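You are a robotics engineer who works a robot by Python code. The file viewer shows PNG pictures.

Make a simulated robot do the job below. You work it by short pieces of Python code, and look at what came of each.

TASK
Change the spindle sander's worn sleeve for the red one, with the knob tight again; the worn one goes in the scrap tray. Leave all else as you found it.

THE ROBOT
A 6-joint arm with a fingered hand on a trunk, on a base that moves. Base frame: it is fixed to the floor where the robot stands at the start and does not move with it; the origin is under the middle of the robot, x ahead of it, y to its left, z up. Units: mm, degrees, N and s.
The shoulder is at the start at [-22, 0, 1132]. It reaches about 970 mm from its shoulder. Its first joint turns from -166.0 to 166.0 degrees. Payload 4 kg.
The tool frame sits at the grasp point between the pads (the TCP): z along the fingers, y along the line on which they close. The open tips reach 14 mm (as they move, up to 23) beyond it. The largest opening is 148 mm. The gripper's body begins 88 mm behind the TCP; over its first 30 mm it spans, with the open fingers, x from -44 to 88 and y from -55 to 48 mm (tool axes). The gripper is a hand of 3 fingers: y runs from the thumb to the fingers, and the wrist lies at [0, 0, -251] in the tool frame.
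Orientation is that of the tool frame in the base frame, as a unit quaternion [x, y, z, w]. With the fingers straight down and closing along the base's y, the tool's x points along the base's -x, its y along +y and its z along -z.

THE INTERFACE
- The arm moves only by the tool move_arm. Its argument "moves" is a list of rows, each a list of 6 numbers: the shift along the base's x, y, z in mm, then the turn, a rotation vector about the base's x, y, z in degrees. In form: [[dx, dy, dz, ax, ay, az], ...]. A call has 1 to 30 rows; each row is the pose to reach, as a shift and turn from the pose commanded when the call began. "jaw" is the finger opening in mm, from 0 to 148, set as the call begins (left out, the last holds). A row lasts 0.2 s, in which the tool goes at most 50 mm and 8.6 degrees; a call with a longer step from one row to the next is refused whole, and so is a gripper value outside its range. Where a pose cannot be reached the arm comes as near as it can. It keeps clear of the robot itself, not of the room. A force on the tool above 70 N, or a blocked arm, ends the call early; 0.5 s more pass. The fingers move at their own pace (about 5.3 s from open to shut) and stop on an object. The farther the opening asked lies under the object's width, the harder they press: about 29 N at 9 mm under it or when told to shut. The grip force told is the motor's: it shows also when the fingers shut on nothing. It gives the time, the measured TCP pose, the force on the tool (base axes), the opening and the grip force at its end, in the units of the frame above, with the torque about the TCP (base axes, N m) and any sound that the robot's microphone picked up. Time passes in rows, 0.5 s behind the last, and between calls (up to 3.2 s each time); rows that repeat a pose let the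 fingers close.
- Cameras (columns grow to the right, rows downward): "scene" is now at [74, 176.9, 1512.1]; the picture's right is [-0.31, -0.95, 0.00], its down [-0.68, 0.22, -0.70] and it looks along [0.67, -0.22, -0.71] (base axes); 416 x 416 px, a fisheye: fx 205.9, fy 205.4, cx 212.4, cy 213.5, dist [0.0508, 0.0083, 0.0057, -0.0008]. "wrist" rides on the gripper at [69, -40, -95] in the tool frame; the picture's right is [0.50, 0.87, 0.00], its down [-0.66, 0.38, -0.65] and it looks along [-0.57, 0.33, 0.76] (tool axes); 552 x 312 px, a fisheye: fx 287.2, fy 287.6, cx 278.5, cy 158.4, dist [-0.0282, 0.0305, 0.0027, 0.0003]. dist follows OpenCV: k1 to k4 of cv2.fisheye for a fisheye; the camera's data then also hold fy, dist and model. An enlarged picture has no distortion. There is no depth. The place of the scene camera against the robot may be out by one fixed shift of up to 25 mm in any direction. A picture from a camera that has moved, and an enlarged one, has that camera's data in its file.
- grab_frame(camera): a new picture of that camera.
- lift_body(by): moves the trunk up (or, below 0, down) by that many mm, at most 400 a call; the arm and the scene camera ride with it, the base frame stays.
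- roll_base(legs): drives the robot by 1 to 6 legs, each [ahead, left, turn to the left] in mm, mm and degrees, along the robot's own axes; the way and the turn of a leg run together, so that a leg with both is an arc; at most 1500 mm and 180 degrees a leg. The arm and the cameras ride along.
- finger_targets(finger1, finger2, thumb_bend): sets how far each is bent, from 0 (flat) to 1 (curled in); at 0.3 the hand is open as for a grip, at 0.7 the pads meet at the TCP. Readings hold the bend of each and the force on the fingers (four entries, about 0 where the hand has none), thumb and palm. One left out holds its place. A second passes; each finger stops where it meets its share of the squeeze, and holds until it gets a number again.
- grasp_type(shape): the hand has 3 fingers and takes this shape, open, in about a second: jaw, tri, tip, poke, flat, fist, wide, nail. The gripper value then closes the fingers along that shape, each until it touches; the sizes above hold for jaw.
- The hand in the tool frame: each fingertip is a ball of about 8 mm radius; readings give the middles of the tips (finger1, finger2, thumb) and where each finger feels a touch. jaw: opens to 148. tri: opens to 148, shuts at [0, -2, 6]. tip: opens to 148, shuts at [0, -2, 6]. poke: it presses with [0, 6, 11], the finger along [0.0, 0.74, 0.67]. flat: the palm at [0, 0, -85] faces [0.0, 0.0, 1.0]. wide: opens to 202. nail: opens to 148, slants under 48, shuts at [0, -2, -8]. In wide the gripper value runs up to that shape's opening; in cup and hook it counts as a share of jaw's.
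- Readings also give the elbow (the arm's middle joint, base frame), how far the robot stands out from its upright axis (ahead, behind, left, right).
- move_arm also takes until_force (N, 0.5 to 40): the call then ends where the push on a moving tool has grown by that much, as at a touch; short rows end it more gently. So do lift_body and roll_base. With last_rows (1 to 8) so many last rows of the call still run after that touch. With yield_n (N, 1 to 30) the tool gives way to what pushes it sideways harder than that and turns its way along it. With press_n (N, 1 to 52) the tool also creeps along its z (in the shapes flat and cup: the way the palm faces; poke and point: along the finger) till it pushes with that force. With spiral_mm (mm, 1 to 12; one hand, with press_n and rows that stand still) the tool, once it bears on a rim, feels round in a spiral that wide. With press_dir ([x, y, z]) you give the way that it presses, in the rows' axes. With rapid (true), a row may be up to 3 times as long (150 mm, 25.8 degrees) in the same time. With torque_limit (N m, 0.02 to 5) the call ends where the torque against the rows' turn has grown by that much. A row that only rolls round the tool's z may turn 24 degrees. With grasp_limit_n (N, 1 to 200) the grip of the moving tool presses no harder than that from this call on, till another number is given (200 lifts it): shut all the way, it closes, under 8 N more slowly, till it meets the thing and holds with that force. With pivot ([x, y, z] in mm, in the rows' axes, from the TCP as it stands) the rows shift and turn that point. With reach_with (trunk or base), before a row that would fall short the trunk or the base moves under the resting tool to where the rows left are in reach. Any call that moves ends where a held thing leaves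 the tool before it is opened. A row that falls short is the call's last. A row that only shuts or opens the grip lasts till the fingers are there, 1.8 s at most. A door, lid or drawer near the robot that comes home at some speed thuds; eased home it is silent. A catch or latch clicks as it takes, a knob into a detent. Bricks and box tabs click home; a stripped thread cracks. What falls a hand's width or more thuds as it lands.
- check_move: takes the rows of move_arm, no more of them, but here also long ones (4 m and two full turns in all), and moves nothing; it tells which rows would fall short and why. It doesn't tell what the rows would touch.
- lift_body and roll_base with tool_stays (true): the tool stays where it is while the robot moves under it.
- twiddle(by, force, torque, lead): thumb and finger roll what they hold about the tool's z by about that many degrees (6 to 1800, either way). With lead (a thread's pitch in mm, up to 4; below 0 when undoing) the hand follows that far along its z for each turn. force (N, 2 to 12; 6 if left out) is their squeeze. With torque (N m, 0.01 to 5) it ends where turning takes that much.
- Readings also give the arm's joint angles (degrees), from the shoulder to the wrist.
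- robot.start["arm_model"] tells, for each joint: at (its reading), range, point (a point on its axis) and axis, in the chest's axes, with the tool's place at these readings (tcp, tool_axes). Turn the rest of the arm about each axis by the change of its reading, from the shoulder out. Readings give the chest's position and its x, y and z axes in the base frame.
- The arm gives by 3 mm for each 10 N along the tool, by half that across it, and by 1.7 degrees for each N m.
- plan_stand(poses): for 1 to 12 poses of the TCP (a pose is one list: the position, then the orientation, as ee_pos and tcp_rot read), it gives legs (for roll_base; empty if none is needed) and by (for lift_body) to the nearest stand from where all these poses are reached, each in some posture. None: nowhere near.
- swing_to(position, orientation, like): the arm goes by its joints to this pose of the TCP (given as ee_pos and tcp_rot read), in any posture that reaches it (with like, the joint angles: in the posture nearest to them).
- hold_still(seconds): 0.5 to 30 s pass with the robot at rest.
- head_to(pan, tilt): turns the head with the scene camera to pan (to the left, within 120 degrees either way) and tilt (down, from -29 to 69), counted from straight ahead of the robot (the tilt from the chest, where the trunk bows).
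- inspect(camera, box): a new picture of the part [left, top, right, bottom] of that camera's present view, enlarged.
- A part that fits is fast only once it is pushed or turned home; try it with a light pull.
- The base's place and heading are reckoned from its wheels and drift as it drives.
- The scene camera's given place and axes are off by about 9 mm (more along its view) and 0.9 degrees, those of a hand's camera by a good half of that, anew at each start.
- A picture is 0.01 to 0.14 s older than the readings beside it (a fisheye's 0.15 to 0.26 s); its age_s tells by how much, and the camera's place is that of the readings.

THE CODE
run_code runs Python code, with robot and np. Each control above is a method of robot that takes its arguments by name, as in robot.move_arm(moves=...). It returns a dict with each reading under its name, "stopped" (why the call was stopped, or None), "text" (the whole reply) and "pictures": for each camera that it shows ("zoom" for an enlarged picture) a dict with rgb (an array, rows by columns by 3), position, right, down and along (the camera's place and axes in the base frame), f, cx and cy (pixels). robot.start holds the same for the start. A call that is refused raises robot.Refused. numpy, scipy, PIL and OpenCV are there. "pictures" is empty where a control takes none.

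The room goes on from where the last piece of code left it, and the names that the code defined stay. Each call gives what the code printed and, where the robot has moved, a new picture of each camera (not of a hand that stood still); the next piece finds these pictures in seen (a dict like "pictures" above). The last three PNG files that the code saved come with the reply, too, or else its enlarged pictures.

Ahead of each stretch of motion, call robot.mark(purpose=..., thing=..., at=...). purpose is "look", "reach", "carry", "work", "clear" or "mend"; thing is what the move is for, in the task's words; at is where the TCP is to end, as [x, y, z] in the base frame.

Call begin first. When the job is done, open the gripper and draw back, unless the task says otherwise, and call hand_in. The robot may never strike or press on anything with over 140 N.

Request:
begin()

```text
The code runs in /workdir/runs/start0.
time_s: 0.0
ee_pos: [378.7, -139.0, 1215.4]
tcp_rot: [-0.001, 1.0, 0.0, -0.001]
ft_force: [-0.8, 0.2, -0.1]
torque: [0.0, -0.02, -0.01]
finger_gap: 147.9
grasp_force: 0.1
shape: jaw
bend: [0.3, 0.3, 0.3]
finger forces: [0.0, 0.1, 0.0, 0.1, 0.0, 0.1]
fingertips: [[70.7, 40.9, 5.7], [-70.8, 40.6, 6.4], [0.4, -81.9, 6.0]]
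joint angles: [21.4, -0.4, 0.0, 95.6, 2.7, 78.1, -111.8]
elbow: [55.2, -12.9, 1498.6]
trunk travel left (down, up): [-281.0, 36.0]
robot x, y, heading: [1.9, 0.6, -0.0]
stands out: [462.0, 273.0, 355.0, 260.0]
chest position: [-52.7, -0.4, 1135.7]
chest axes: [[0.9921, 0.0, -0.1252], [0.0, 1.0, 0.0], [0.1252, 0.0, 0.9921]]
head pan, tilt: [-17.9, 45.5]
at 0 s; pictures: scene, wrist
```

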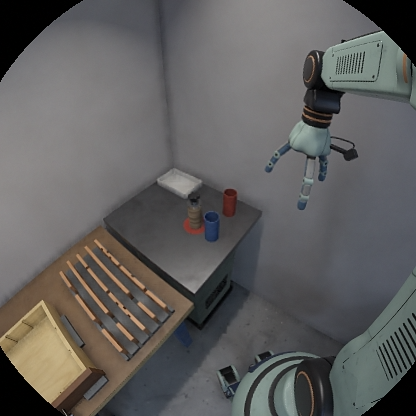

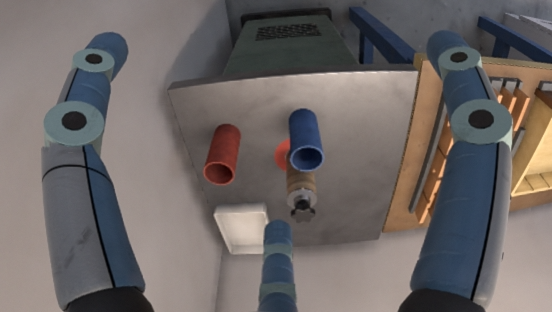

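```python
print(robot.start.keys())
for k,v in robot.start.items():
    if k not in('pictures','text'): print(k,v)
for c,p in robot.start['pictures'].items():
    print(c,{k:(v if k!='rgb' else v.shape) for k,v in p.items()})
r=robot.inspect(camera='scene',box=[150,160,260,270])
z1=r['pictures']['zoom']
print({k:(v if k!='rgb' else v.shape) for k,v in z1.items()})
r=robot.inspect(camera='wrist',box=[190,90,350,260])
z2=r['pictures']['zoom']
print({k:(v if k!='rgb' else v.shape) for k,v in z2.items()})
```

```text
dict_keys(['stopped', 'text', 'time_s', 'ee_pos', 'tcp_rot', 'ft_force', 'torque', 'finger_gap', 'grasp_force', 'shape', 'bend', 'finger forces', 'fingertips', 'joint angles', 'elbow', 'trunk travel left (down, up)', 'robot x, y, heading', 'stands out', 'chest position', 'chest axes', 'head pan, tilt', 'pictures', 'arm_model'])
stopped None
time_s 0.0
ee_pos [378.7, -139.0, 1215.4]
tcp_rot [-0.001, 1.0, 0.0, -0.001]
ft_force [-0.8, 0.2, -0.1]
torque [0.0, -0.02, -0.01]
finger_gap 147.9
grasp_force 0.1
shape jaw
bend [0.3, 0.3, 0.3]
finger forces [0.0, 0.1, 0.0, 0.1, 0.0, 0.1]
fingertips [[70.7, 40.9, 5.7], [-70.8, 40.6, 6.4], [0.4, -81.9, 6.0]]
joint angles [21.4, -0.4, 0.0, 95.6, 2.7, 78.1, -111.8]
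elbow [55.2, -12.9, 1498.6]
trunk travel left (down, up) [-281.0, 36.0]
robot x, y, heading [1.9, 0.6, -0.0]
stands out [462.0, 273.0, 355.0, 260.0]
chest position [-52.7, -0.4, 1135.7]
chest axes [[0.9921, 0.0, -0.1252], [0.0, 1.0, 0.0], [0.1252, 0.0, 0.9921]]
head pan, tilt [-17.9, 45.5]
arm_model {'at': [21.35, -0.41, 0.0, 95.6, 2.67, 78.11, -111.75], 'range': [[-164.0, 164.0], [-84.0, 118.0], [0.0, 0.0], [2.0, 147.0], [-164.0, 164.0], [-115.0, 115.0], [-172.0, 172.0]], 'point': [[30.0, 0.0, -167.5], [30.0, 0.0, 0.0], [29.3, 0.3, 112.3], [62.9, -12.9, 374.7], [168.7, -54.2, 402.5], [386.7, -139.5, 381.2], [395.5, -139.5, 311.8]], 'axis': [[0.0, 0.0, -1.0], [0.3641, 0.9313, 0.0], [0.0, 0.0, 0.0], [0.3641, 0.9313, 0.0], [0.9275, -0.3626, -0.0905], [0.3677, 0.9288, 0.0464], [0.1252, 0.0, -0.9921]], 'slides': [False, False, False, False, False, False, False], 'tcp': [418.1, -139.5, 132.5], 'tool_axes': [[-0.9921, 0.0, -0.1252], [0.0, 1.0, 0.0], [0.1252, 0.0, -0.9921]]}
scene {'position': array([  74. ,  176.9, 1512.1]), 'right': array([-0.3077, -0.9515,  0.    ]), 'down': array([-0.6788,  0.2196, -0.7007]), 'along': array([ 0.6667, -0.2156, -0.7135]), 'f': 205.9, 'cx': 212.4, 'cy': 213.5, 'fy': 205.4, 'dist': array([ 0.0508,  0.0083,  0.0057, -0.0008]), 'model': 'fisheye', 'age_s': 0.226, 'rgb': (416, 416, 3)}
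wrist {'position': array([ 310.3, -178.9, 1309.7]), 'right': array([-0.5005,  0.8657,  0.0017]), 'down': array([0.6555, 0.3778, 0.6538]), 'along': array([ 0.5654,  0.3283, -0.7566]), 'f': 287.2, 'cx': 278.5, 'cy': 158.4, 'fy': 287.6, 'dist': array([-0.0282,  0.0305,  0.0027,  0.0003]), 'model': 'fisheye', 'age_s': 0.258, 'rgb': (312, 552, 3)}
{'position': array([  74. ,  176.9, 1512.1]), 'right': array([-0.3077, -0.9515,  0.    ]), 'down': array([-0.6788,  0.2196, -0.7007]), 'along': array([ 0.6667, -0.2156, -0.7135]), 'f': 740.5, 'cx': 236.7, 'cy': 201.8, 'age_s': 0.226, 'rgb': (416, 416, 3)}
{'position': array([ 310.3, -178.9, 1309.7]), 'right': array([-0.5005,  0.8657,  0.0017]), 'down': array([0.6555, 0.3778, 0.6538]), 'along': array([ 0.5654,  0.3283, -0.7566]), 'f': 868.4, 'cx': 305.1, 'cy': 218.5, 'age_s': 0.258, 'rgb': (552, 552, 3)}
at 0 s; pictures: 002_zoom.png, 003_zoom.png
```

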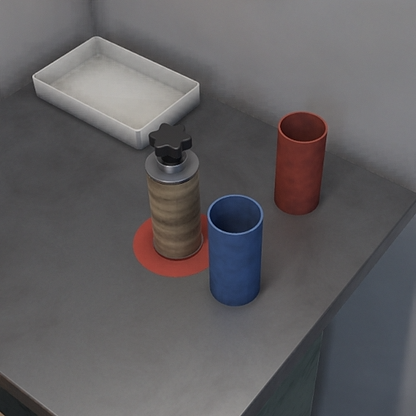

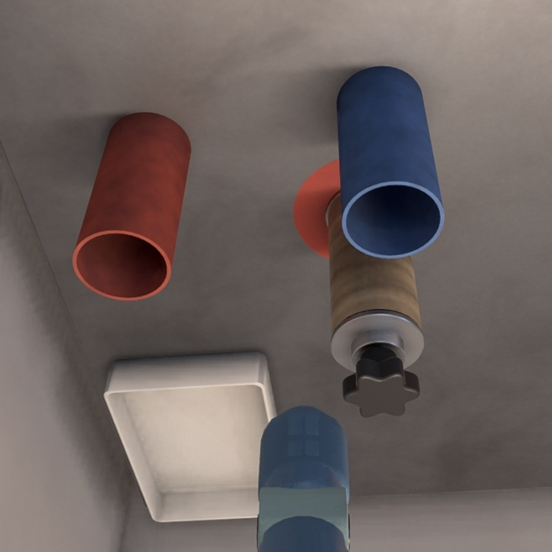

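```python
from PIL import Image
import cv2
def info(z): print({k:(v if k!='rgb' else v.shape) for k,v in z.items()})
def zoom(cam,box,name=None,scale=2):
    z=robot.inspect(camera=cam,box=box)['pictures']['zoom']
    if name:
        im=Image.fromarray(z['rgb']); im=im.resize((im.width*scale,im.height*scale),Image.LANCZOS); im.save(name)
    return z
z3=zoom('scene',[172,188,222,238],'a.png'); info(z3)
z4=zoom('wrist',[272,165,332,225],'b.png'); info(z4)
z5=zoom('scene',[170,240,270,340],'c.png'); info(z5)
```

```text
{'position': array([  74. ,  176.9, 1512.1]), 'right': array([-0.3077, -0.9515,  0.    ]), 'down': array([-0.6788,  0.2196, -0.7007]), 'along': array([ 0.6667, -0.2156, -0.7135]), 'f': 1551.9, 'cx': 326.1, 'cy': 211.9, 'age_s': 0.226, 'rgb': (416, 416, 3)}
{'position': array([ 310.3, -178.9, 1309.7]), 'right': array([-0.5005,  0.8657,  0.0017]), 'down': array([0.6555, 0.3778, 0.6538]), 'along': array([ 0.5654,  0.3283, -0.7566]), 'f': 2059.2, 'cx': 101.4, 'cy': 5.8, 'age_s': 0.258, 'rgb': (552, 552, 3)}
{'position': array([  74. ,  176.9, 1512.1]), 'right': array([-0.3077, -0.9515,  0.    ]), 'down': array([-0.6788,  0.2196, -0.7007]), 'along': array([ 0.6667, -0.2156, -0.7135]), 'f': 720.0, 'cx': 176.5, 'cy': -93.7, 'age_s': 0.226, 'rgb': (416, 416, 3)}
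at 0 s; pictures: a.png, b.png, c.png
```

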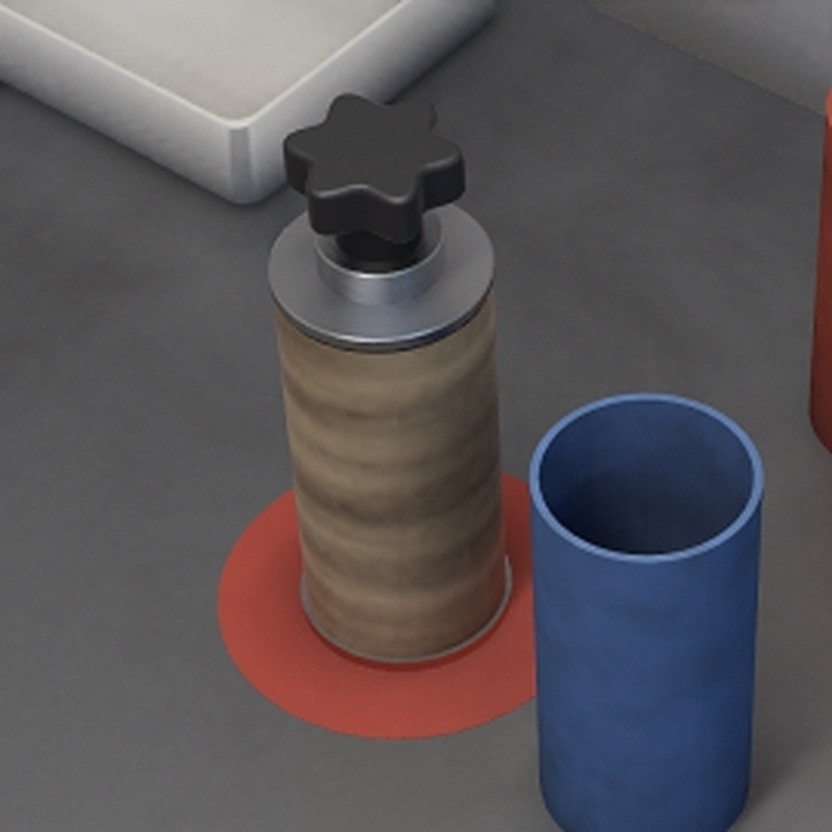

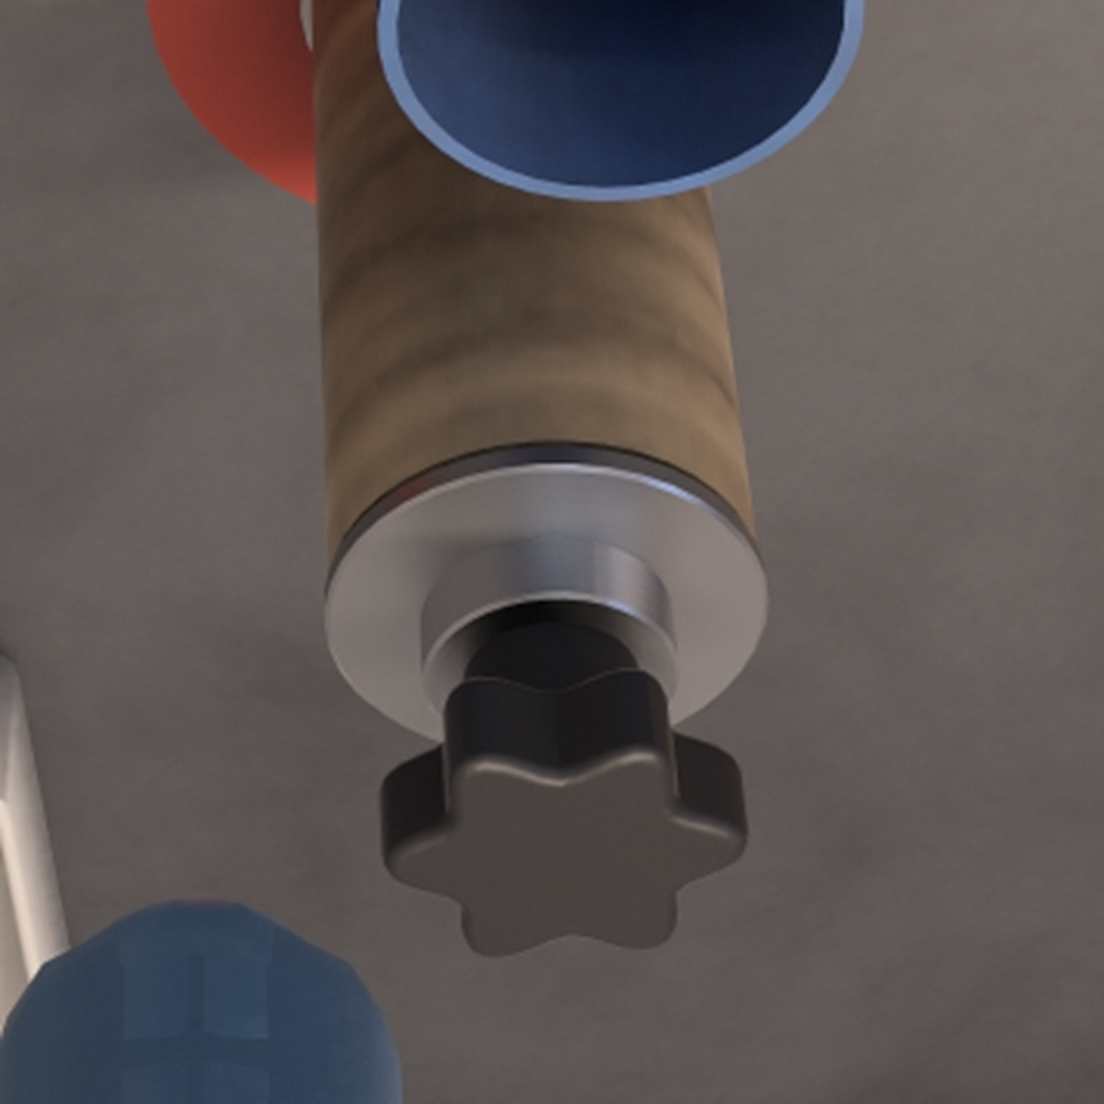

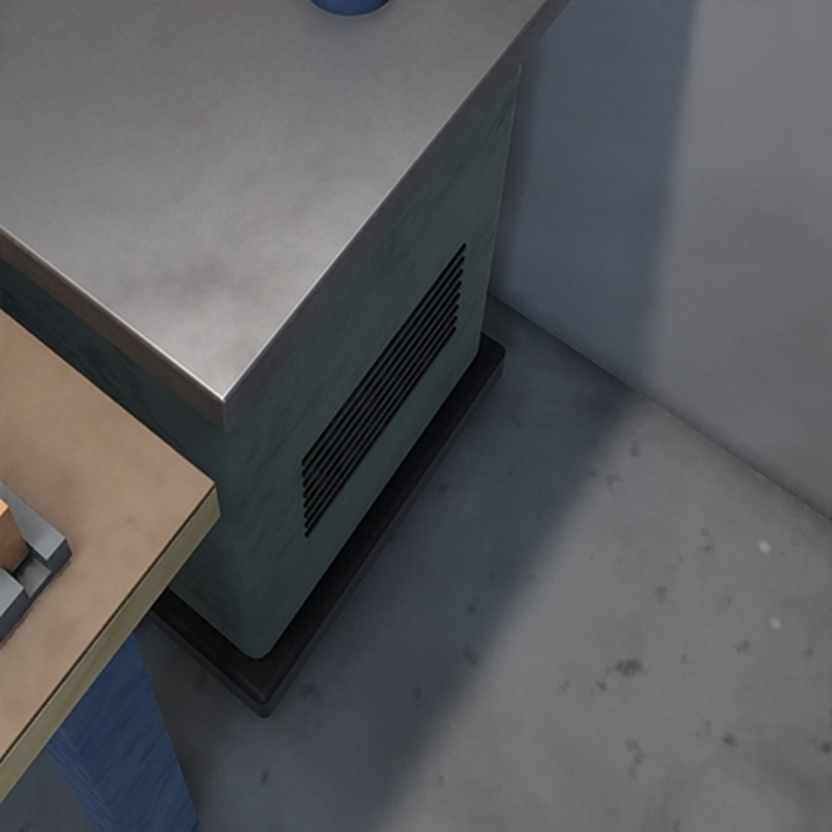

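```python
def ray(p,u,v):
    x=(u-p['cx'])/p['f']; y=(v-p['cy'])/p.get('fy',p['f'])
    if p.get('model')=='fisheye':
        K=np.array([[p['f'],0,p['cx']],[0,p['fy'],p['cy']],[0,0,1.]])
        x,y=cv2.fisheye.undistortPoints(np.array([[[u,v]]],float),K,np.array(p['dist'],float))[0,0]
    d=np.array(p['along'])+x*np.array(p['right'])+y*np.array(p['down'])
    return np.array(p['position'],float),d/np.linalg.norm(d)
def tri(*rays):
    A=np.zeros((3,3));b=np.zeros(3)
    for o,d in rays:
        M=np.eye(3)-np.outer(d,d);A+=M;b+=M@o
    X=np.linalg.solve(A,b)
    return X.round(1),[round(float(np.linalg.norm(np.cross(X-o,d))),1) for o,d in rays]
def onz(p,u,v,z):
    o,d=ray(p,u,v); return o+d*(z-o[2])/d[2]
def proj(p,X):
    X=np.atleast_2d(X)-np.array(p['position'])
    c=np.stack([X@p['right'],X@p['down'],X@p['along']],1)
    if p.get('model')=='fisheye':
        K=np.array([[p['f'],0,p['cx']],[0,p['fy'],p['cy']],[0,0,1.]])
        return cv2.fisheye.projectPoints(c[None],np.zeros(3),np.zeros(3),K,np.array(p['dist'],float))[0][0]
    return np.stack([p['cx']+p['f']*c[:,0]/c[:,2],p['cy']+p['f']*c[:,1]/c[:,2]],1)
print('knob',tri(ray(z3,374/2,150/2),ray(z4,565/2,857/2)))
print('washer',tri(ray(z3,381/2,268/2),ray(z4,546/2,610/2)))
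print('red',tri(ray(z1,302.5,127.5),ray(z2,122,265)))
print('blue',tri(ray(z1,235.5,215),ray(z2,393,220)))
print('tray near-left corner',tri(ray(z1,138,131),ray(z2,263,386)))
print('tray near-right corner',tri(ray(z1,199,83),ray(z2,105,393)))
print('tray far-right corner',tri(ray(z1,96,37),ray(z2,155,520)))
S=robot.start['pictures']['scene'];W=robot.start['pictures']['wrist']
print('table corner front right',tri(ray(S,262,212),ray(W,167,88)))
print('table corner front left',tri(ray(z5,224/2,401/2),ray(W,419,71)))
```

```text
knob (array([ 643.6,   61.9, 1007. ]), [9.8, 9.8])
washer (array([643.5,  62.2, 967.9]), [9.8, 9.8])
red (array([664.1, -96.2, 962.1]), [10.0, 10.0])
blue (array([558.2,  17.6, 962.3]), [9.0, 9.0])
tray near-left corner (array([812.9,  70.5, 880.6]), [10.1, 10.1])
tray near-right corner (array([891.2, -34.1, 876.9]), [11.5, 11.5])
tray far-right corner (array([1061.2,   82.8,  870.5]), [11.4, 11.4])
table corner front right (array([ 617.8, -243.1,  851.7]), [10.0, 10.0])
table corner front left (array([345.2, 147. , 845.1]), [7.0, 7.0])
at 0 s; pictures: none, as the robot has not moved
```

```python
from scipy.spatial.transform import Rotation as Rot
from PIL import ImageDraw
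st=robot.start
def tips_world(r):
    R=Rot.from_quat(r['tcp_rot']); return np.array(r['ee_pos'])+R.apply(np.array(r['fingertips']))
T=tips_world(st); print(T)
def overlay(z,pts,name,scale=2,rad=None,curves=()):
    im=Image.fromarray(z['rgb']); im=im.resize((im.width*scale,im.height*scale),Image.LANCZOS); d=ImageDraw.Draw(im)
    for X in pts:
        u,v=(proj(z,X)[0]+0.5)*scale-0.5
        d.line([u-4,v,u+4,v],fill=(0,255,0));d.line([u,v-4,u,v+4],fill=(0,255,0))
        if rad:
            o=np.array(z['position']);dd=X-o;dd/=np.linalg.norm(dd);a=np.cross(dd,[0.3,0.2,1]);a/=np.linalg.norm(a);b=np.cross(dd,a)
            c=[X+rad*(a*np.cos(t)+b*np.sin(t)) for t in np.linspace(0,2*np.pi,40)]
            d.line([tuple(q) for q in (proj(z,np.array(c))+0.5)*scale-0.5],fill=(255,255,0))
    for c in curves:
        d.line([tuple(q) for q in (proj(z,np.array(c))+0.5)*scale-0.5],fill=(0,255,0))
    im.save(name)
zh=zoom('scene',[255,135,335,215]); overlay(zh,T,'a.png',rad=8)
overlay(W,T,'b.png',rad=8)
```

```text
[[ 307.90708299  -98.24149292 1209.84149292]
 [ 449.40571699  -98.25849428 1208.85849428]
 [ 378.4518013  -220.9006482  1209.4006482 ]]
at 0 s; pictures: a.png, b.png
```

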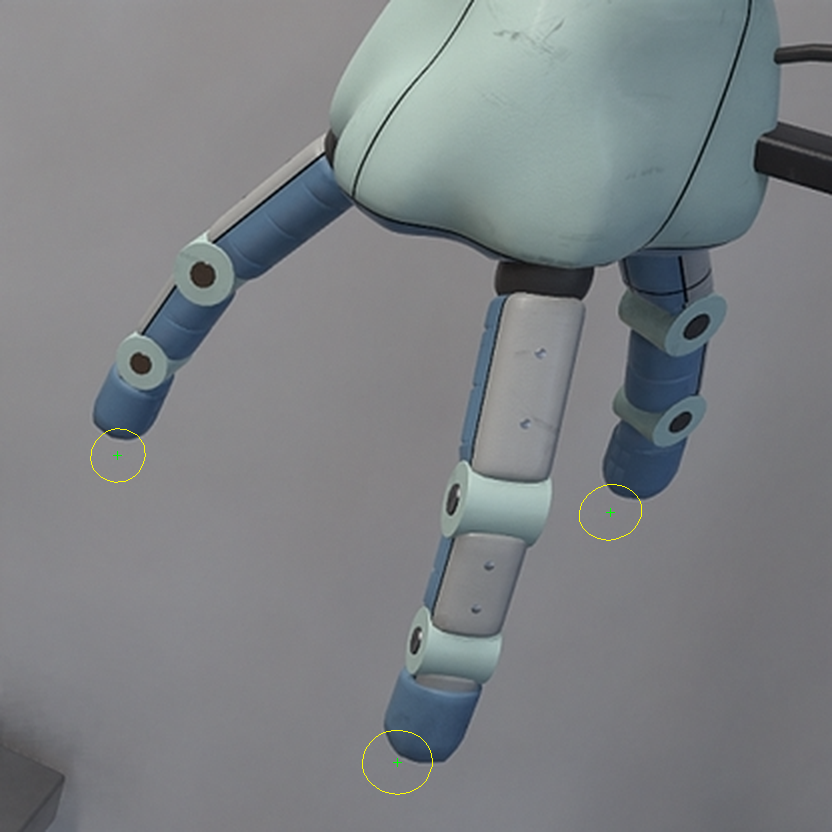

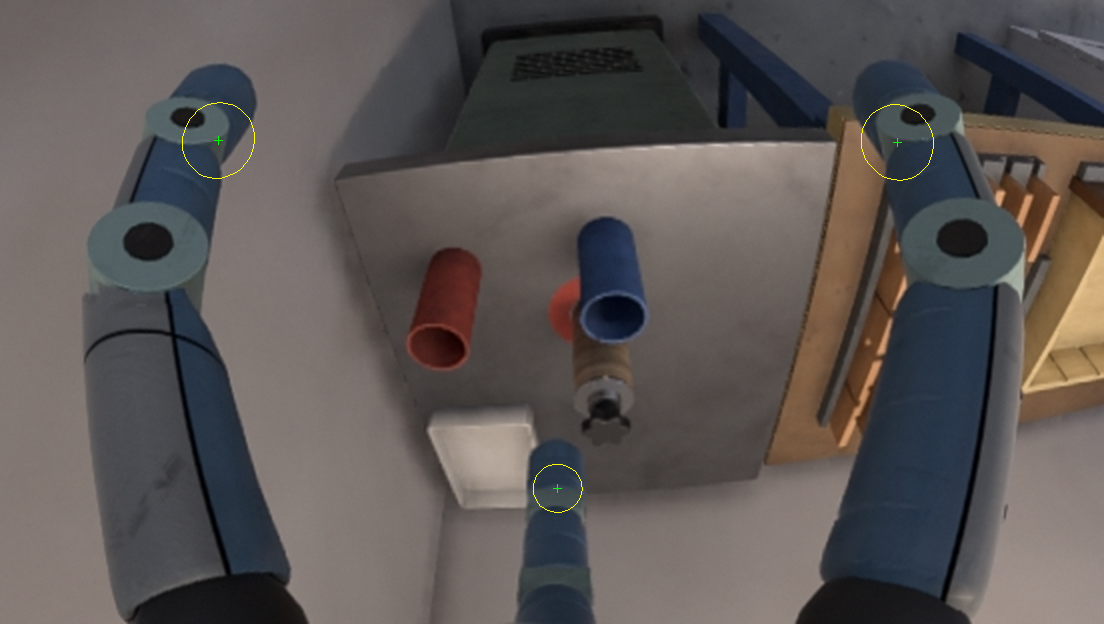

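```python
zt1=zoom('wrist',[410,15,490,95]); zt2=zoom('wrist',[248,205,308,265]); zt3=zoom('wrist',[68,15,148,95])
for z,n in((zt1,'a.png'),(zt2,'b.png'),(zt3,'c.png')):
    overlay(z,T,n,scale=1,rad=8); info(z)
```

```text
{'position': array([ 310.3, -178.9, 1309.7]), 'right': array([-0.5005,  0.8657,  0.0017]), 'down': array([0.6555, 0.3778, 0.6538]), 'along': array([ 0.5654,  0.3283, -0.7566]), 'f': 1062.7, 'cx': -536.9, 'cy': 773.5, 'age_s': 0.258, 'rgb': (552, 552, 3)}
{'position': array([ 310.3, -178.9, 1309.7]), 'right': array([-0.5005,  0.8657,  0.0017]), 'down': array([0.6555, 0.3778, 0.6538]), 'along': array([ 0.5654,  0.3283, -0.7566]), 'f': 2059.2, 'cx': 279.5, 'cy': -296.2, 'age_s': 0.258, 'rgb': (552, 552, 3)}
{'position': array([ 310.3, -178.9, 1309.7]), 'right': array([-0.5005,  0.8657,  0.0017]), 'down': array([0.6555, 0.3778, 0.6538]), 'along': array([ 0.5654,  0.3283, -0.7566]), 'f': 1069.2, 'cx': 1086.9, 'cy': 775.5, 'age_s': 0.258, 'rgb': (552, 552, 3)}
at 0 s; pictures: a.png, b.png, c.png
```

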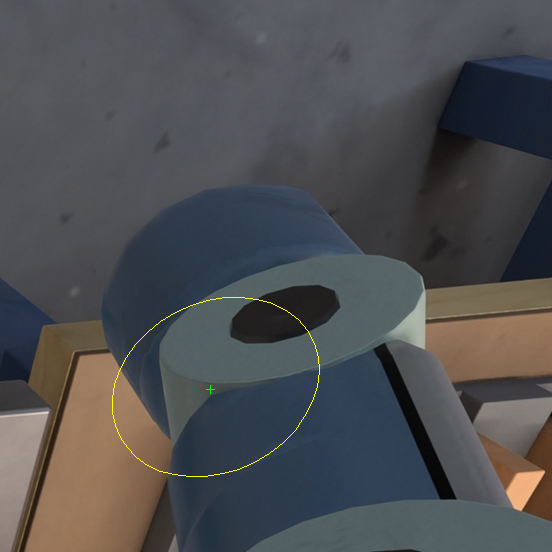

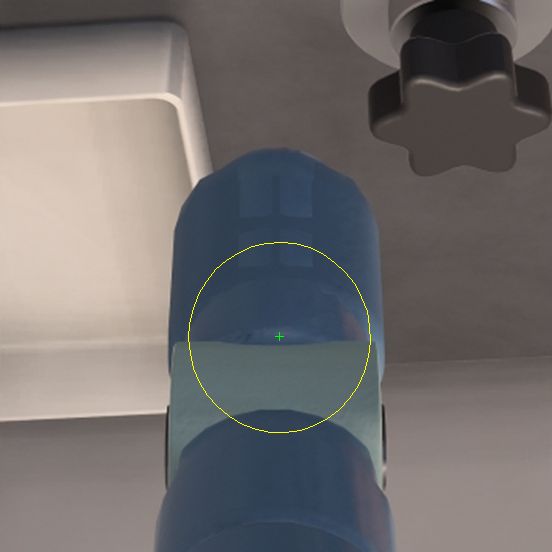

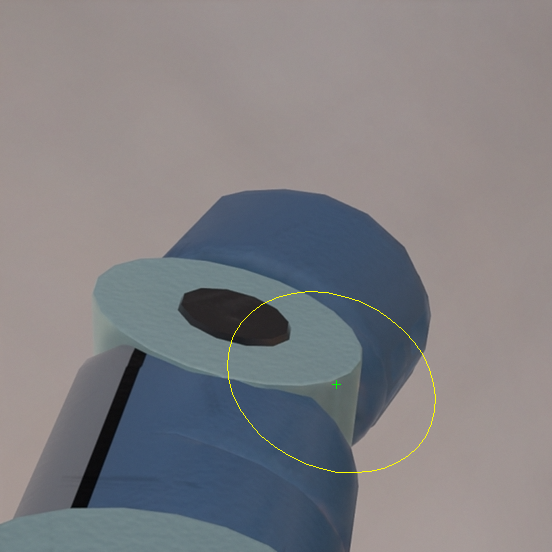

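```python
zr_s=zoom('scene',[205,180,255,230],'a.png'); zr_w=zoom('wrist',[185,115,265,195],'b.png'); zb_w=zoom('wrist',[262,100,342,180],'c.png')
zb_s=zoom('scene',[185,200,235,250]); zt_s=zoom('scene',[152,158,207,213]); zt_w=zoom('wrist',[205,190,280,265])
```

```text
at 0 s; pictures: a.png, b.png, c.png
```

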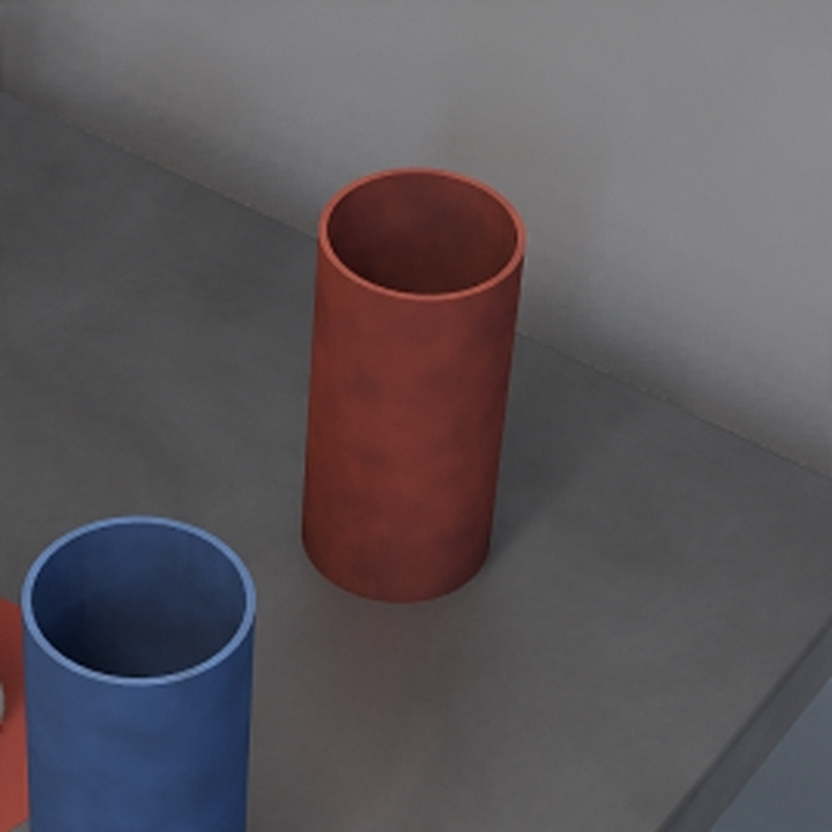

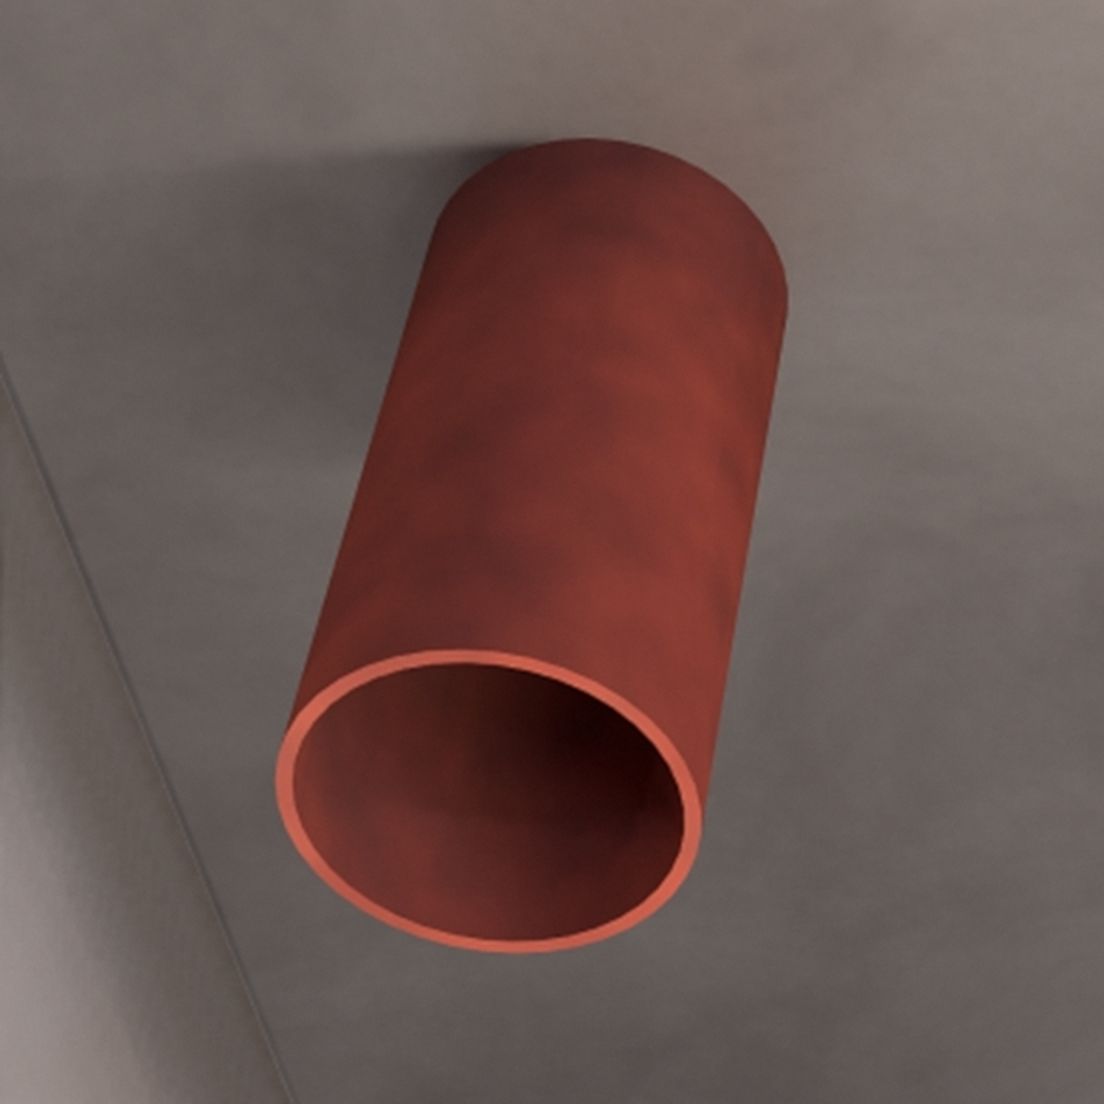

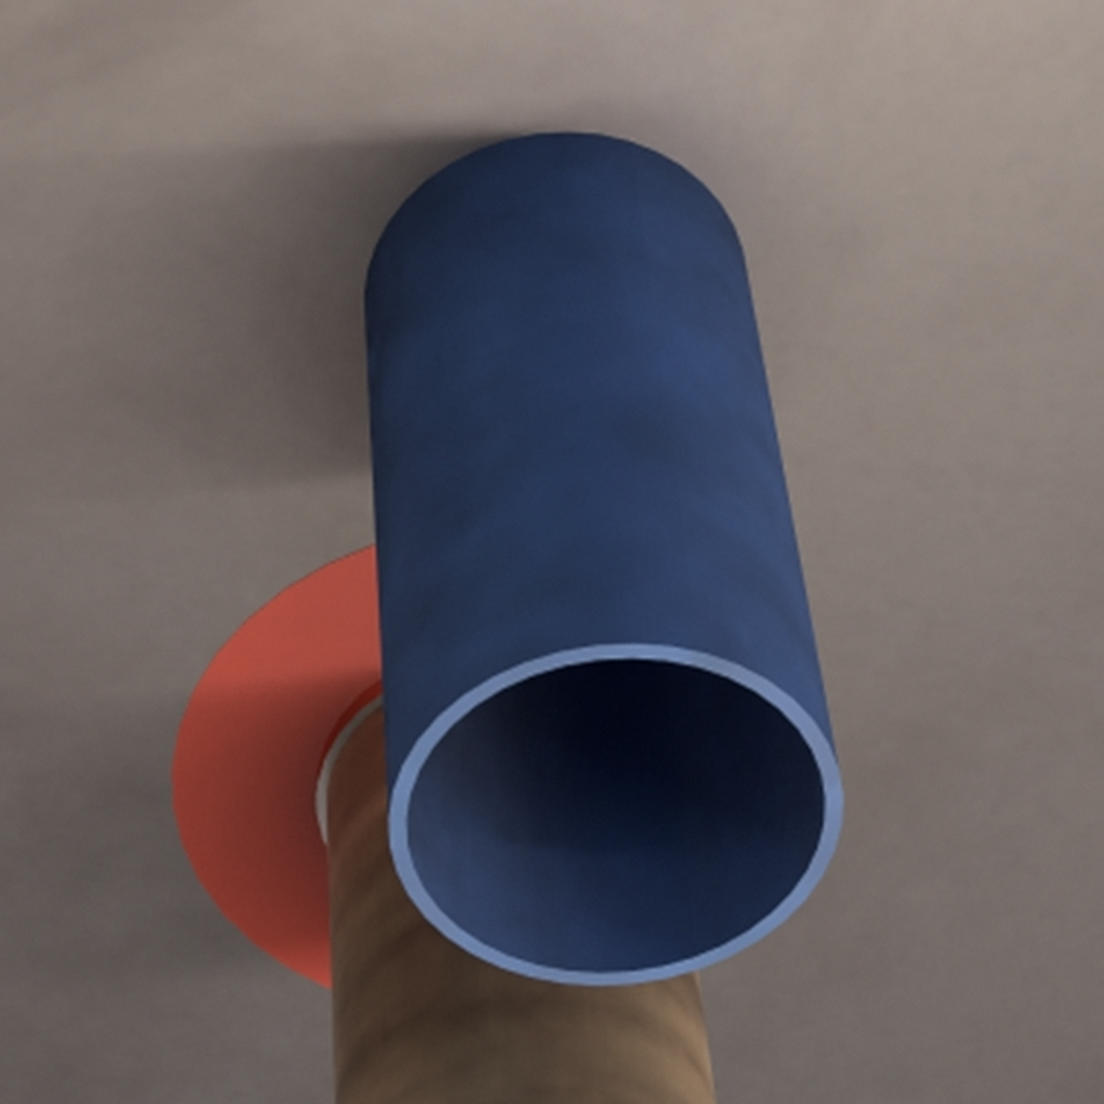

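```python
from scipy.optimize import least_squares
def corr(p,c):
    q=dict(p); M=np.stack([p['right'],p['down'],p['along']],1)
    q['position']=np.array(p['position'])+M@c[:3]
    M2=M@Rot.from_rotvec(np.radians(c[3:6])).as_matrix()
    q['right'],q['down'],q['along']=M2[:,0],M2[:,1],M2[:,2]; return q
def P2(pts,s=2): return (np.array(pts,float)+0.5)/s-0.5
par=dict(sx=643,sy=62,rx=664,ry=-96,bx=558,by=18,zt=850,zs=962,rs=27,zw=968,rw=27,zh=978,rh=15,rt=50,zk=1007)
for c in 'sw':
    for i in range(6): par[f'c{c}{i}']=0.
circ=[ # pic, cam, centre, z, r, pts
(zr_s,'s','r','zs','rs',P2([(318,232),(526,236),(420,167),(425,301)])),
(zr_s,'s','r','zt','rs',P2([(303,545),(400,602),(489,555),(340,587),(460,587)])),
(zr_s,'s','b','zs','rs',P2([(22,603),(256,598),(140,516),(138,686)])),
(zr_w,'w','r','zs','rs',P2([(276,780),(702,822),(460,649),(520,954)])),
(zr_w,'w','r','zt','rs',P2([(590,138),(787,285),(440,218),(500,158),(720,180)])),
(zb_w,'w','b','zs','rs',P2([(388,825),(844,802),(630,643),(600,986)])),
(zb_w,'w','b','zt','rs',P2([(566,131),(366,285),(742,245),(440,172),(690,174)])),
(zb_w,'w','s','zt','rt',P2([(172,780),(374,545),(330,989)])),
(z3,'s','s','zw','rw',P2([(268,270),(495,268),(382,343)])),
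(z3,'s','s','zt','rt',P2([(218,598),(400,739),(293,491),(535,694)])),
(z3,'s','s','zh','rh',P2([(316,232),(442,230),(380,273)])),
(z4,'w','s','zw','rw',P2([(326,615),(767,605),(548,463)])),
(z4,'w','s','zh','rh',P2([(423,680),(678,675),(550,592)])),
]
ptsobs=[ # pic, cam, point fn, pixel, sigma mm
(z3,'s',lambda q:[q['sx'],q['sy'],q['zk']],P2((374,150)),0.7),
(z4,'w',lambda q:[q['sx'],q['sy'],q['zk']],P2((565,857)),0.7),
(zh,'s',lambda q:T[1],P2((124,409)),1.5),(zh,'s',lambda q:T[0],P2((424,726)),1.5),(zh,'s',lambda q:T[2],P2((638,467)),1.5),
(zt2,'w',lambda q:T[1],np.array((279,243)),1.5),(zt1,'w',lambda q:T[0],np.array((218,288)),1.5),(zt3,'w',lambda q:T[2],np.array((318,288)),1.5),
]
extra=[]
def cam(q,c): return np.array([q[f'c{c}{i}'] for i in range(6)])
def rays(p,uv):
    uv=np.atleast_2d(uv)
    if p.get('model')=='fisheye':
        return np.array(p['position']),np.array([ray(p,*a)[1] for a in uv])
    d=p['along'][None]+((uv[:,0]-p['cx'])/p['f'])[:,None]*p['right']+((uv[:,1]-p['cy'])/p['f'])[:,None]*p['down']
    return np.array(p['position']),d/np.linalg.norm(d,axis=1)[:,None]
def resid(q,detail=False):
    out=[]
    for p,c,o,z,r,pts in circ:
        O,D=rays(corr(p,cam(q,c)),pts); X=O+D*((q[z]-O[2])/D[:,2])[:,None]
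        e=(np.hypot(X[:,0]-q[o+'x'],X[:,1]-q[o+'y'])-q[r])
        if detail: print(c,o,z,r,e.round(2) if len(e)<8 else (len(e),e.mean().round(2),e.std().round(2)))
        out+=list(e/0.3*min(1,np.sqrt(6/len(e))))
    for p,c,fn,uv,s in ptsobs:
        pc=corr(p,cam(q,c));O,D=rays(pc,uv);v=np.array(fn(q))-O;e=v-D[0]*(v@D[0])
        if detail: print(c,'pt',e.round(2))
        out+=list(e/s)
    out+=list(cam(q,'s')/[15,15,15,.7,.7,.7])+list(cam(q,'w')/[4,4,5,.4,.4,.4])
    for fn in extra: out+=list(np.atleast_1d(fn(q)))
    return np.array(out)
def solve(detail=True):
    global par
    ks=list(par); s=least_squares(lambda x:resid(dict(zip(ks,x))),[par[k] for k in ks],loss='soft_l1',f_scale=2)
    par=dict(zip(ks,s.x)); sd=np.sqrt(np.diag(np.linalg.pinv(s.jac.T@s.jac)))
    print(', '.join(f'{k}={par[k]:.2f}±{e:.2f}' for k,e in zip(ks,sd)))
    if detail: resid(par,True)
solve()
```

```text
sx=634.42±3.74, sy=58.06±2.57, rx=657.19±3.89, ry=-94.90±1.62, bx=554.33±2.84, by=16.50±2.00, zt=856.37±5.08, zs=968.24±3.74, rs=27.12±0.32, zw=976.24±3.68, rw=27.49±0.35, zh=986.73±3.59, rh=15.37±0.24, rt=50.94±0.63, zk=1013.16±3.33, cs0=2.36±3.03, cs1=9.23±1.59, cs2=25.58±4.79, cs3=0.10±0.12, cs4=0.32±0.22, cs5=0.03±0.21, cw0=0.66±1.06, cw1=7.92±0.85, cw2=1.35±1.26, cw3=-0.15±0.13, cw4=-0.10±0.21, cw5=-0.03±0.22
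s r zs rs [ 0.03 -0.02  0.02  0.34]
s r zt rs [ 0.03 -0.23  0.27 -0.06 -0.16]
s b zs rs [-0.17  0.01 -0.07  0.07]
w r zs rs [ 0.02 -0.11 -0.06  0.27]
w r zt rs [ 0.17 -0.11 -0.22  0.04  0.22]
w b zs rs [ 0.08 -0.06 -0.04  0.11]
w b zt rs [ 0.24 -0.19  0.01 -0.16 -0.2 ]
w s zt rt [0.   0.13 0.19]
s s zw rw [0.09 0.14 0.12]
s s zt rt [ 0.25  0.19 -0.47 -0.46]
s s zh rh [-0.14 -0.25 -0.86]
w s zw rw [-0.21 -0.03 -0.12]
w s zh rh [0.27 0.16 0.7 ]
s pt [0.31 0.25 0.3 ]
w pt [-0.21 -0.1  -0.3 ]
s pt [-0.12  0.17 -0.32]
s pt [0.41 0.03 0.3 ]
s pt [-0.54 -0.31 -0.13]
w pt [ 0.22 -0.23  0.12]
w pt [0.47 0.44 0.28]
w pt [ 0.16  0.28 -0.03]
at 0 s; pictures: none, as the robot has not moved
```

```python
def C(p,c): return corr(p,cam(par,c))
pc=C(z4,'w')
L=np.array([onz(pc,*uv,par['zk']) for uv in P2([(465,765),(655,757),(745,842),(665,942),(482,952),(386,865)])])
c=L.mean(0);print(c,[(round(np.degrees(np.arctan2(*(l-c)[1::-1]))%60,1),round(np.hypot(*(l-c)[:2]),1)) for l in L])
for n,a,b in(('nl',(138,131),(263,386)),('nr',(199,83),(105,393)),('fr',(96,37),(155,520))):
    print(n,tri(ray(C(z1,'s'),*a),ray(C(z2,'w'),*b)))
print('fl',onz(C(z1,'s'),32,76,886))
print('table',[onz(C(S,'s'),*uv,par['zt']).round() for uv in((262,212),(195,292),(104,219))])
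print(robot.check_move(moves=[[128,98,-60,0,0,-120],[255,197,-140,0,0,-240],[255,197,-200,0,0,-240]])['text'])
print(robot.check_move(moves=[[500,200,-160,0,0,0],[500,200,-260,0,0,0]])['text'])
```

```text
[ 634.61721626   58.3396196  1013.1588502 ] [(np.float64(7.0), np.float64(20.9)), (np.float64(3.3), np.float64(20.3)), (np.float64(6.9), np.float64(21.0)), (np.float64(7.4), np.float64(21.2)), (np.float64(4.2), np.float64(20.9)), (np.float64(5.0), np.float64(21.2))]
nl (array([795.6,  64.7, 893.5]), [0.6, 0.6])
nr (array([870.6, -36. , 890.1]), [0.5, 0.5])
fr (array([1027.3,   74.6,  888.2]), [0.1, 0.1])
fl [962.32853056 175.24902875 886.        ]
table [array([ 616., -236.,  856.]), array([353., 140., 856.]), array([792., 453., 856.])]
every row is in reach
fingertips at the last pose, as now bent (base frame): [[634.0, -24.0, 1009.0], [563.0, 99.0, 1009.0], [705.0, 99.0, 1009.0]]
would fall short: row 1, 2 (row 1: the arm is stretched; short by 247.0 mm and 0.0 degrees; no clear posture reaches the last pose from here; it does with the base 300.0 mm ahead and 0.0 to the left; with reach_with the robot looks for a place from which the rows are in reach)
fingertips at the last pose, as now bent (base frame): [[808.0, 102.0, 949.0], [950.0, 102.0, 949.0], [879.0, -21.0, 949.0]]
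at 0 s; pictures: scene, wrist
```

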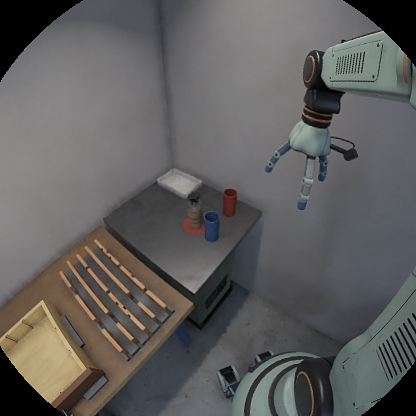

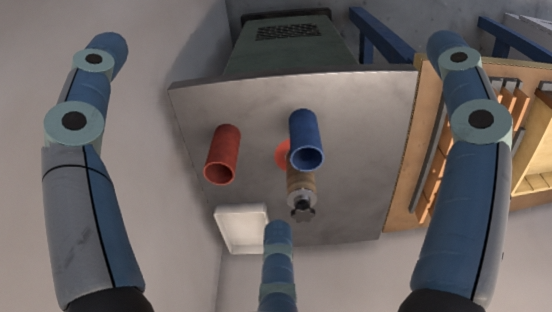

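```python
qd=[0,1,0,0]
poses=[[634,58,1100]+qd,[634,58,945]+qd,[657,-95,945]+qd,[657,-95,1100]+qd,[875,45,950]+qd,[875,45,1020]+qd,[560,190,880]+qd]
r=robot.plan_stand(poses=poses);print(r['text'])
U=np.array([0.82,0.573,0]);V=np.array([0.573,-0.82,0])
def uv_(X): return (round(X@U),round(X@V),round(X[2]))
p=C(z5,'s')
print('plinth',[uv_(onz(p,*a,0)) for a in P2([(266,718),(504,368)])],'wall foot',[uv_(onz(p,*a,0)) for a in P2([(495,296),(830,527)])])
print('bench corner',uv_(onz(p,*P2((215,487)),850)))
zf=zoom('scene',[180,270,326,416],'a.png')
zg=zoom('scene',[256,200,416,416],'b.png')
```

```text
legs: None
by: None
plinth [(422, 126, 0), (425, 524, 0)] wall foot [(476, 586, 0), (85, 582, 0)]
bench corner (348, 54, 850)
at 0 s; pictures: scene, wrist, a.png, b.png
```

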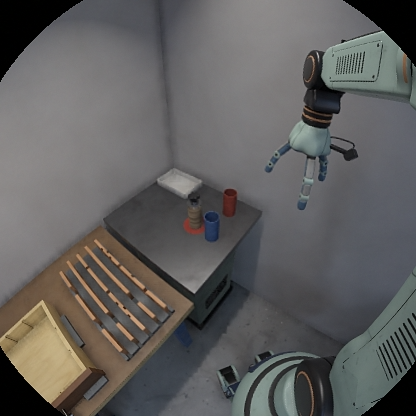

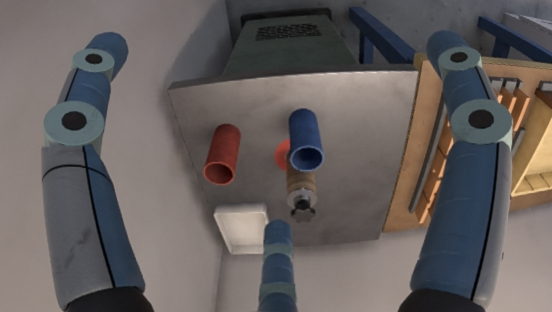

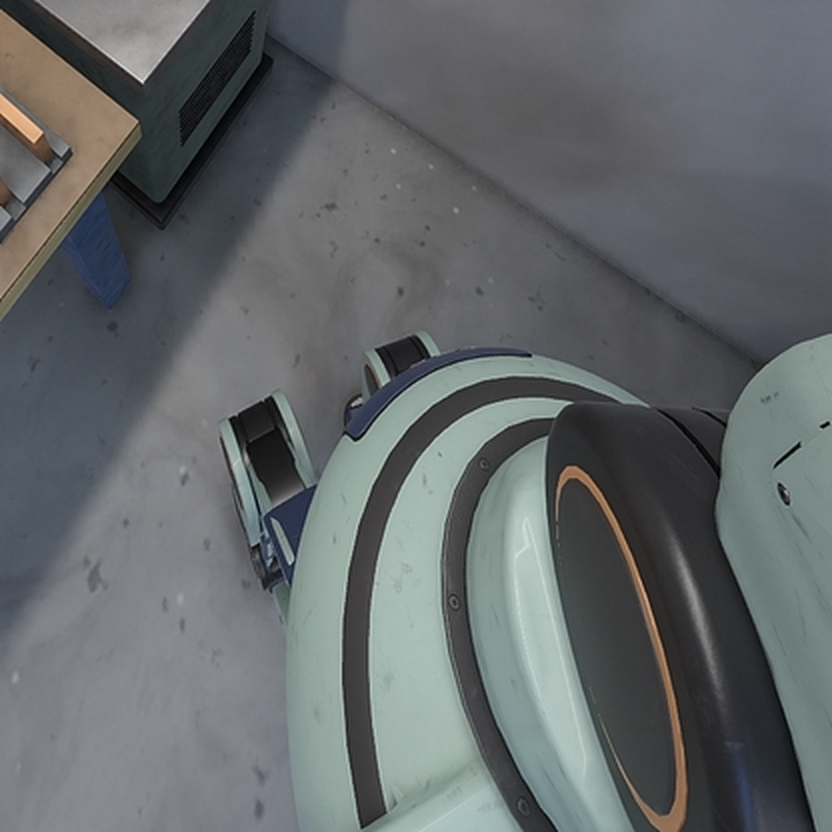

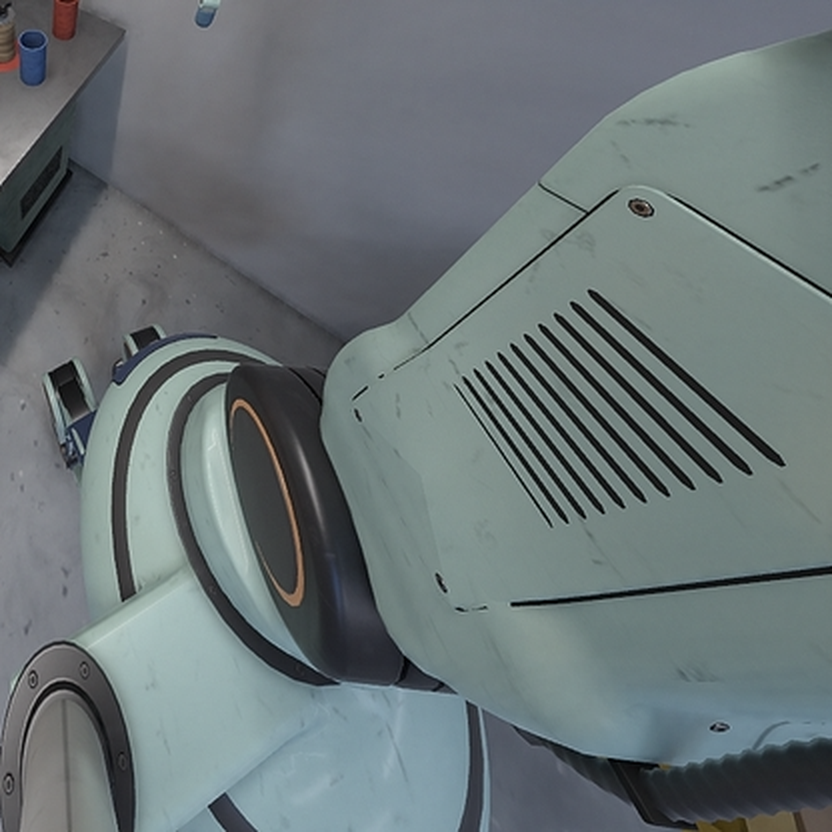

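```python
p=C(zf,'s')
for z in(100,300,450,600): print(z,[onz(p,*a,z).round() for a in P2([(250,402),(400,338)])])
for z in(700,800,900): print(z,[onz(p,*a,z).round() for a in P2([(345,430),(430,358),(290,620),(530,353)])])
R0=Rot.from_quat([0,1,0,0])
def tilt(az,t): # fingers lean toward azimuth az by t deg
    a=np.radians(az); return Rot.from_rotvec(np.radians(t)*np.array([np.sin(a),-np.cos(a),0]))
def ps(poses):
    r=robot.plan_stand(poses=poses); return r['legs'],r['by']
base=poses[:4]+poses[6:]
print('base',ps(base))
for t in (0,20,40,60):
    R=tilt(10,t)*R0
    for x in (840,875):
        print(t,x,ps([[x,50,950]+list(R.as_quat())]))
```

```text
100 [array([130.,  74., 100.]), array([ 127., -189.,  100.])]
300 [array([123.,  88., 300.]), array([ 121., -137.,  300.])]
450 [array([118.,  99., 450.]), array([116., -98., 450.])]
600 [array([113., 109., 600.]), array([111., -59., 600.])]
700 [array([ 67.,  44., 700.]), array([ 87., -52., 700.]), array([-15., 132., 700.]), array([  61., -141.,  700.])]
800 [array([ 70.,  60., 800.]), array([ 87., -24., 800.]), array([ -2., 137., 800.]), array([  64., -102.,  800.])]
900 [array([ 72.,  77., 900.]), array([ 86.,   5., 900.]), array([ 10., 142., 900.]), array([ 67., -62., 900.])]
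base ([[150.0, 0.0, 0.0]], 0.0)
0 840 ([[225.0, -150.0, 0.0]], 0.0)
0 875 (None, None)
20 840 ([[225.0, -150.0, 0.0]], 0.0)
20 875 ([[225.0, -150.0, 0.0]], 0.0)
40 840 ([[150.0, 0.0, 0.0]], 0.0)
40 875 ([[150.0, 0.0, 0.0]], 0.0)
60 840 ([[75.0, 0.0, 0.0]], 0.0)
60 875 ([[150.0, 0.0, 0.0]], 0.0)
at 0 s; pictures: scene, wrist
```

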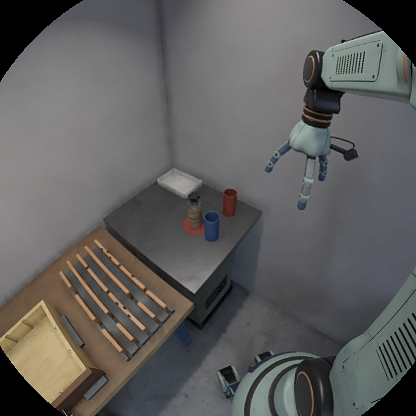

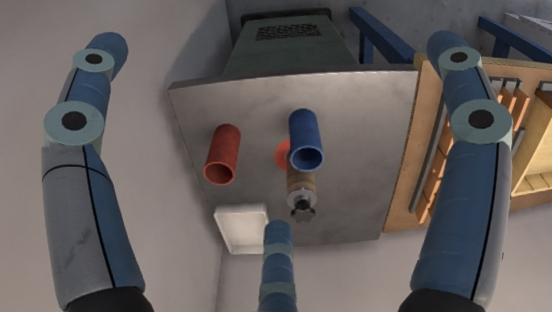

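```python
e0=np.array(st['ee_pos'])
for X in ([600,-210,950],[620,-210,950],[640,-210,950],[660,-210,950],[600,-210,1010],[620,-210,1010],[335,-200,940],[380,130,880],[403,-61,1120]):
    print(X,robot.check_move(moves=[list(np.array(X)-e0)+[0,0,0]])['text'].split('\n')[0][:200])
```

```text
[600, -210, 950] every row is in reach
[620, -210, 950] every row is in reach
[640, -210, 950] every row is in reach
[660, -210, 950] every row is in reach
[600, -210, 1010] every row is in reach
[620, -210, 1010] every row is in reach
[335, -200, 940] every row is in reach
[380, 130, 880] every row is in reach
[403, -61, 1120] every row is in reach
at 0 s; pictures: scene, wrist
```

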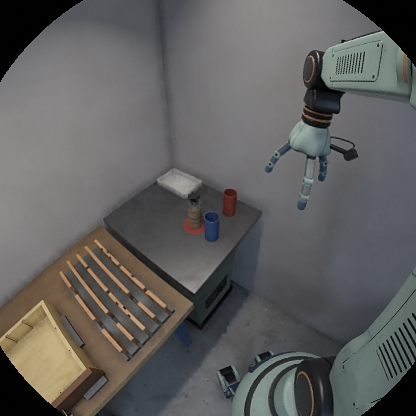

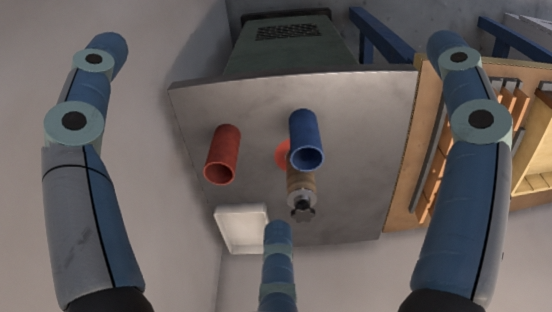

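```python
robot.mark(purpose='reach',thing='knob of the spindle sander',at=[648,-22,1215])
r=robot.roll_base(legs=[[212,-200,35]]);print(r['text'])
```

```text
time_s: 2.5
ee_pos: [643.6, -25.6, 1215.5]
tcp_rot: [-0.301, 0.954, 0.0, 0.0]
ft_force: [-0.2, 1.2, 0.3]
torque: [0.01, 0.0, -0.01]
finger_gap: 147.9
grasp_force: 0.1
shape: jaw
bend: [0.3, 0.3, 0.3]
finger forces: [0.0, 0.0, 0.0, 0.0, 0.0, 0.0]
fingertips: [[70.7, 40.9, 5.7], [-70.8, 40.6, 6.4], [0.4, -81.9, 6.0]]
joint angles: [21.3, -0.4, 0.0, 95.6, 2.7, 78.1, -111.8]
elbow: [307.1, -106.4, 1501.1]
trunk travel left (down, up): [-281.0, 36.0]
robot x, y, heading: [256.7, -127.7, 35.0]
stands out: [461.0, 274.0, 356.0, 260.0]
chest position: [211.1, -158.1, 1135.3]
chest axes: [[0.8133, 0.5684, -0.1246], [-0.5729, 0.8196, -0.0006], [0.1018, 0.0719, 0.9922]]
head pan, tilt: [-17.9, 45.5]
at 2 s; pictures: scene, wrist
```

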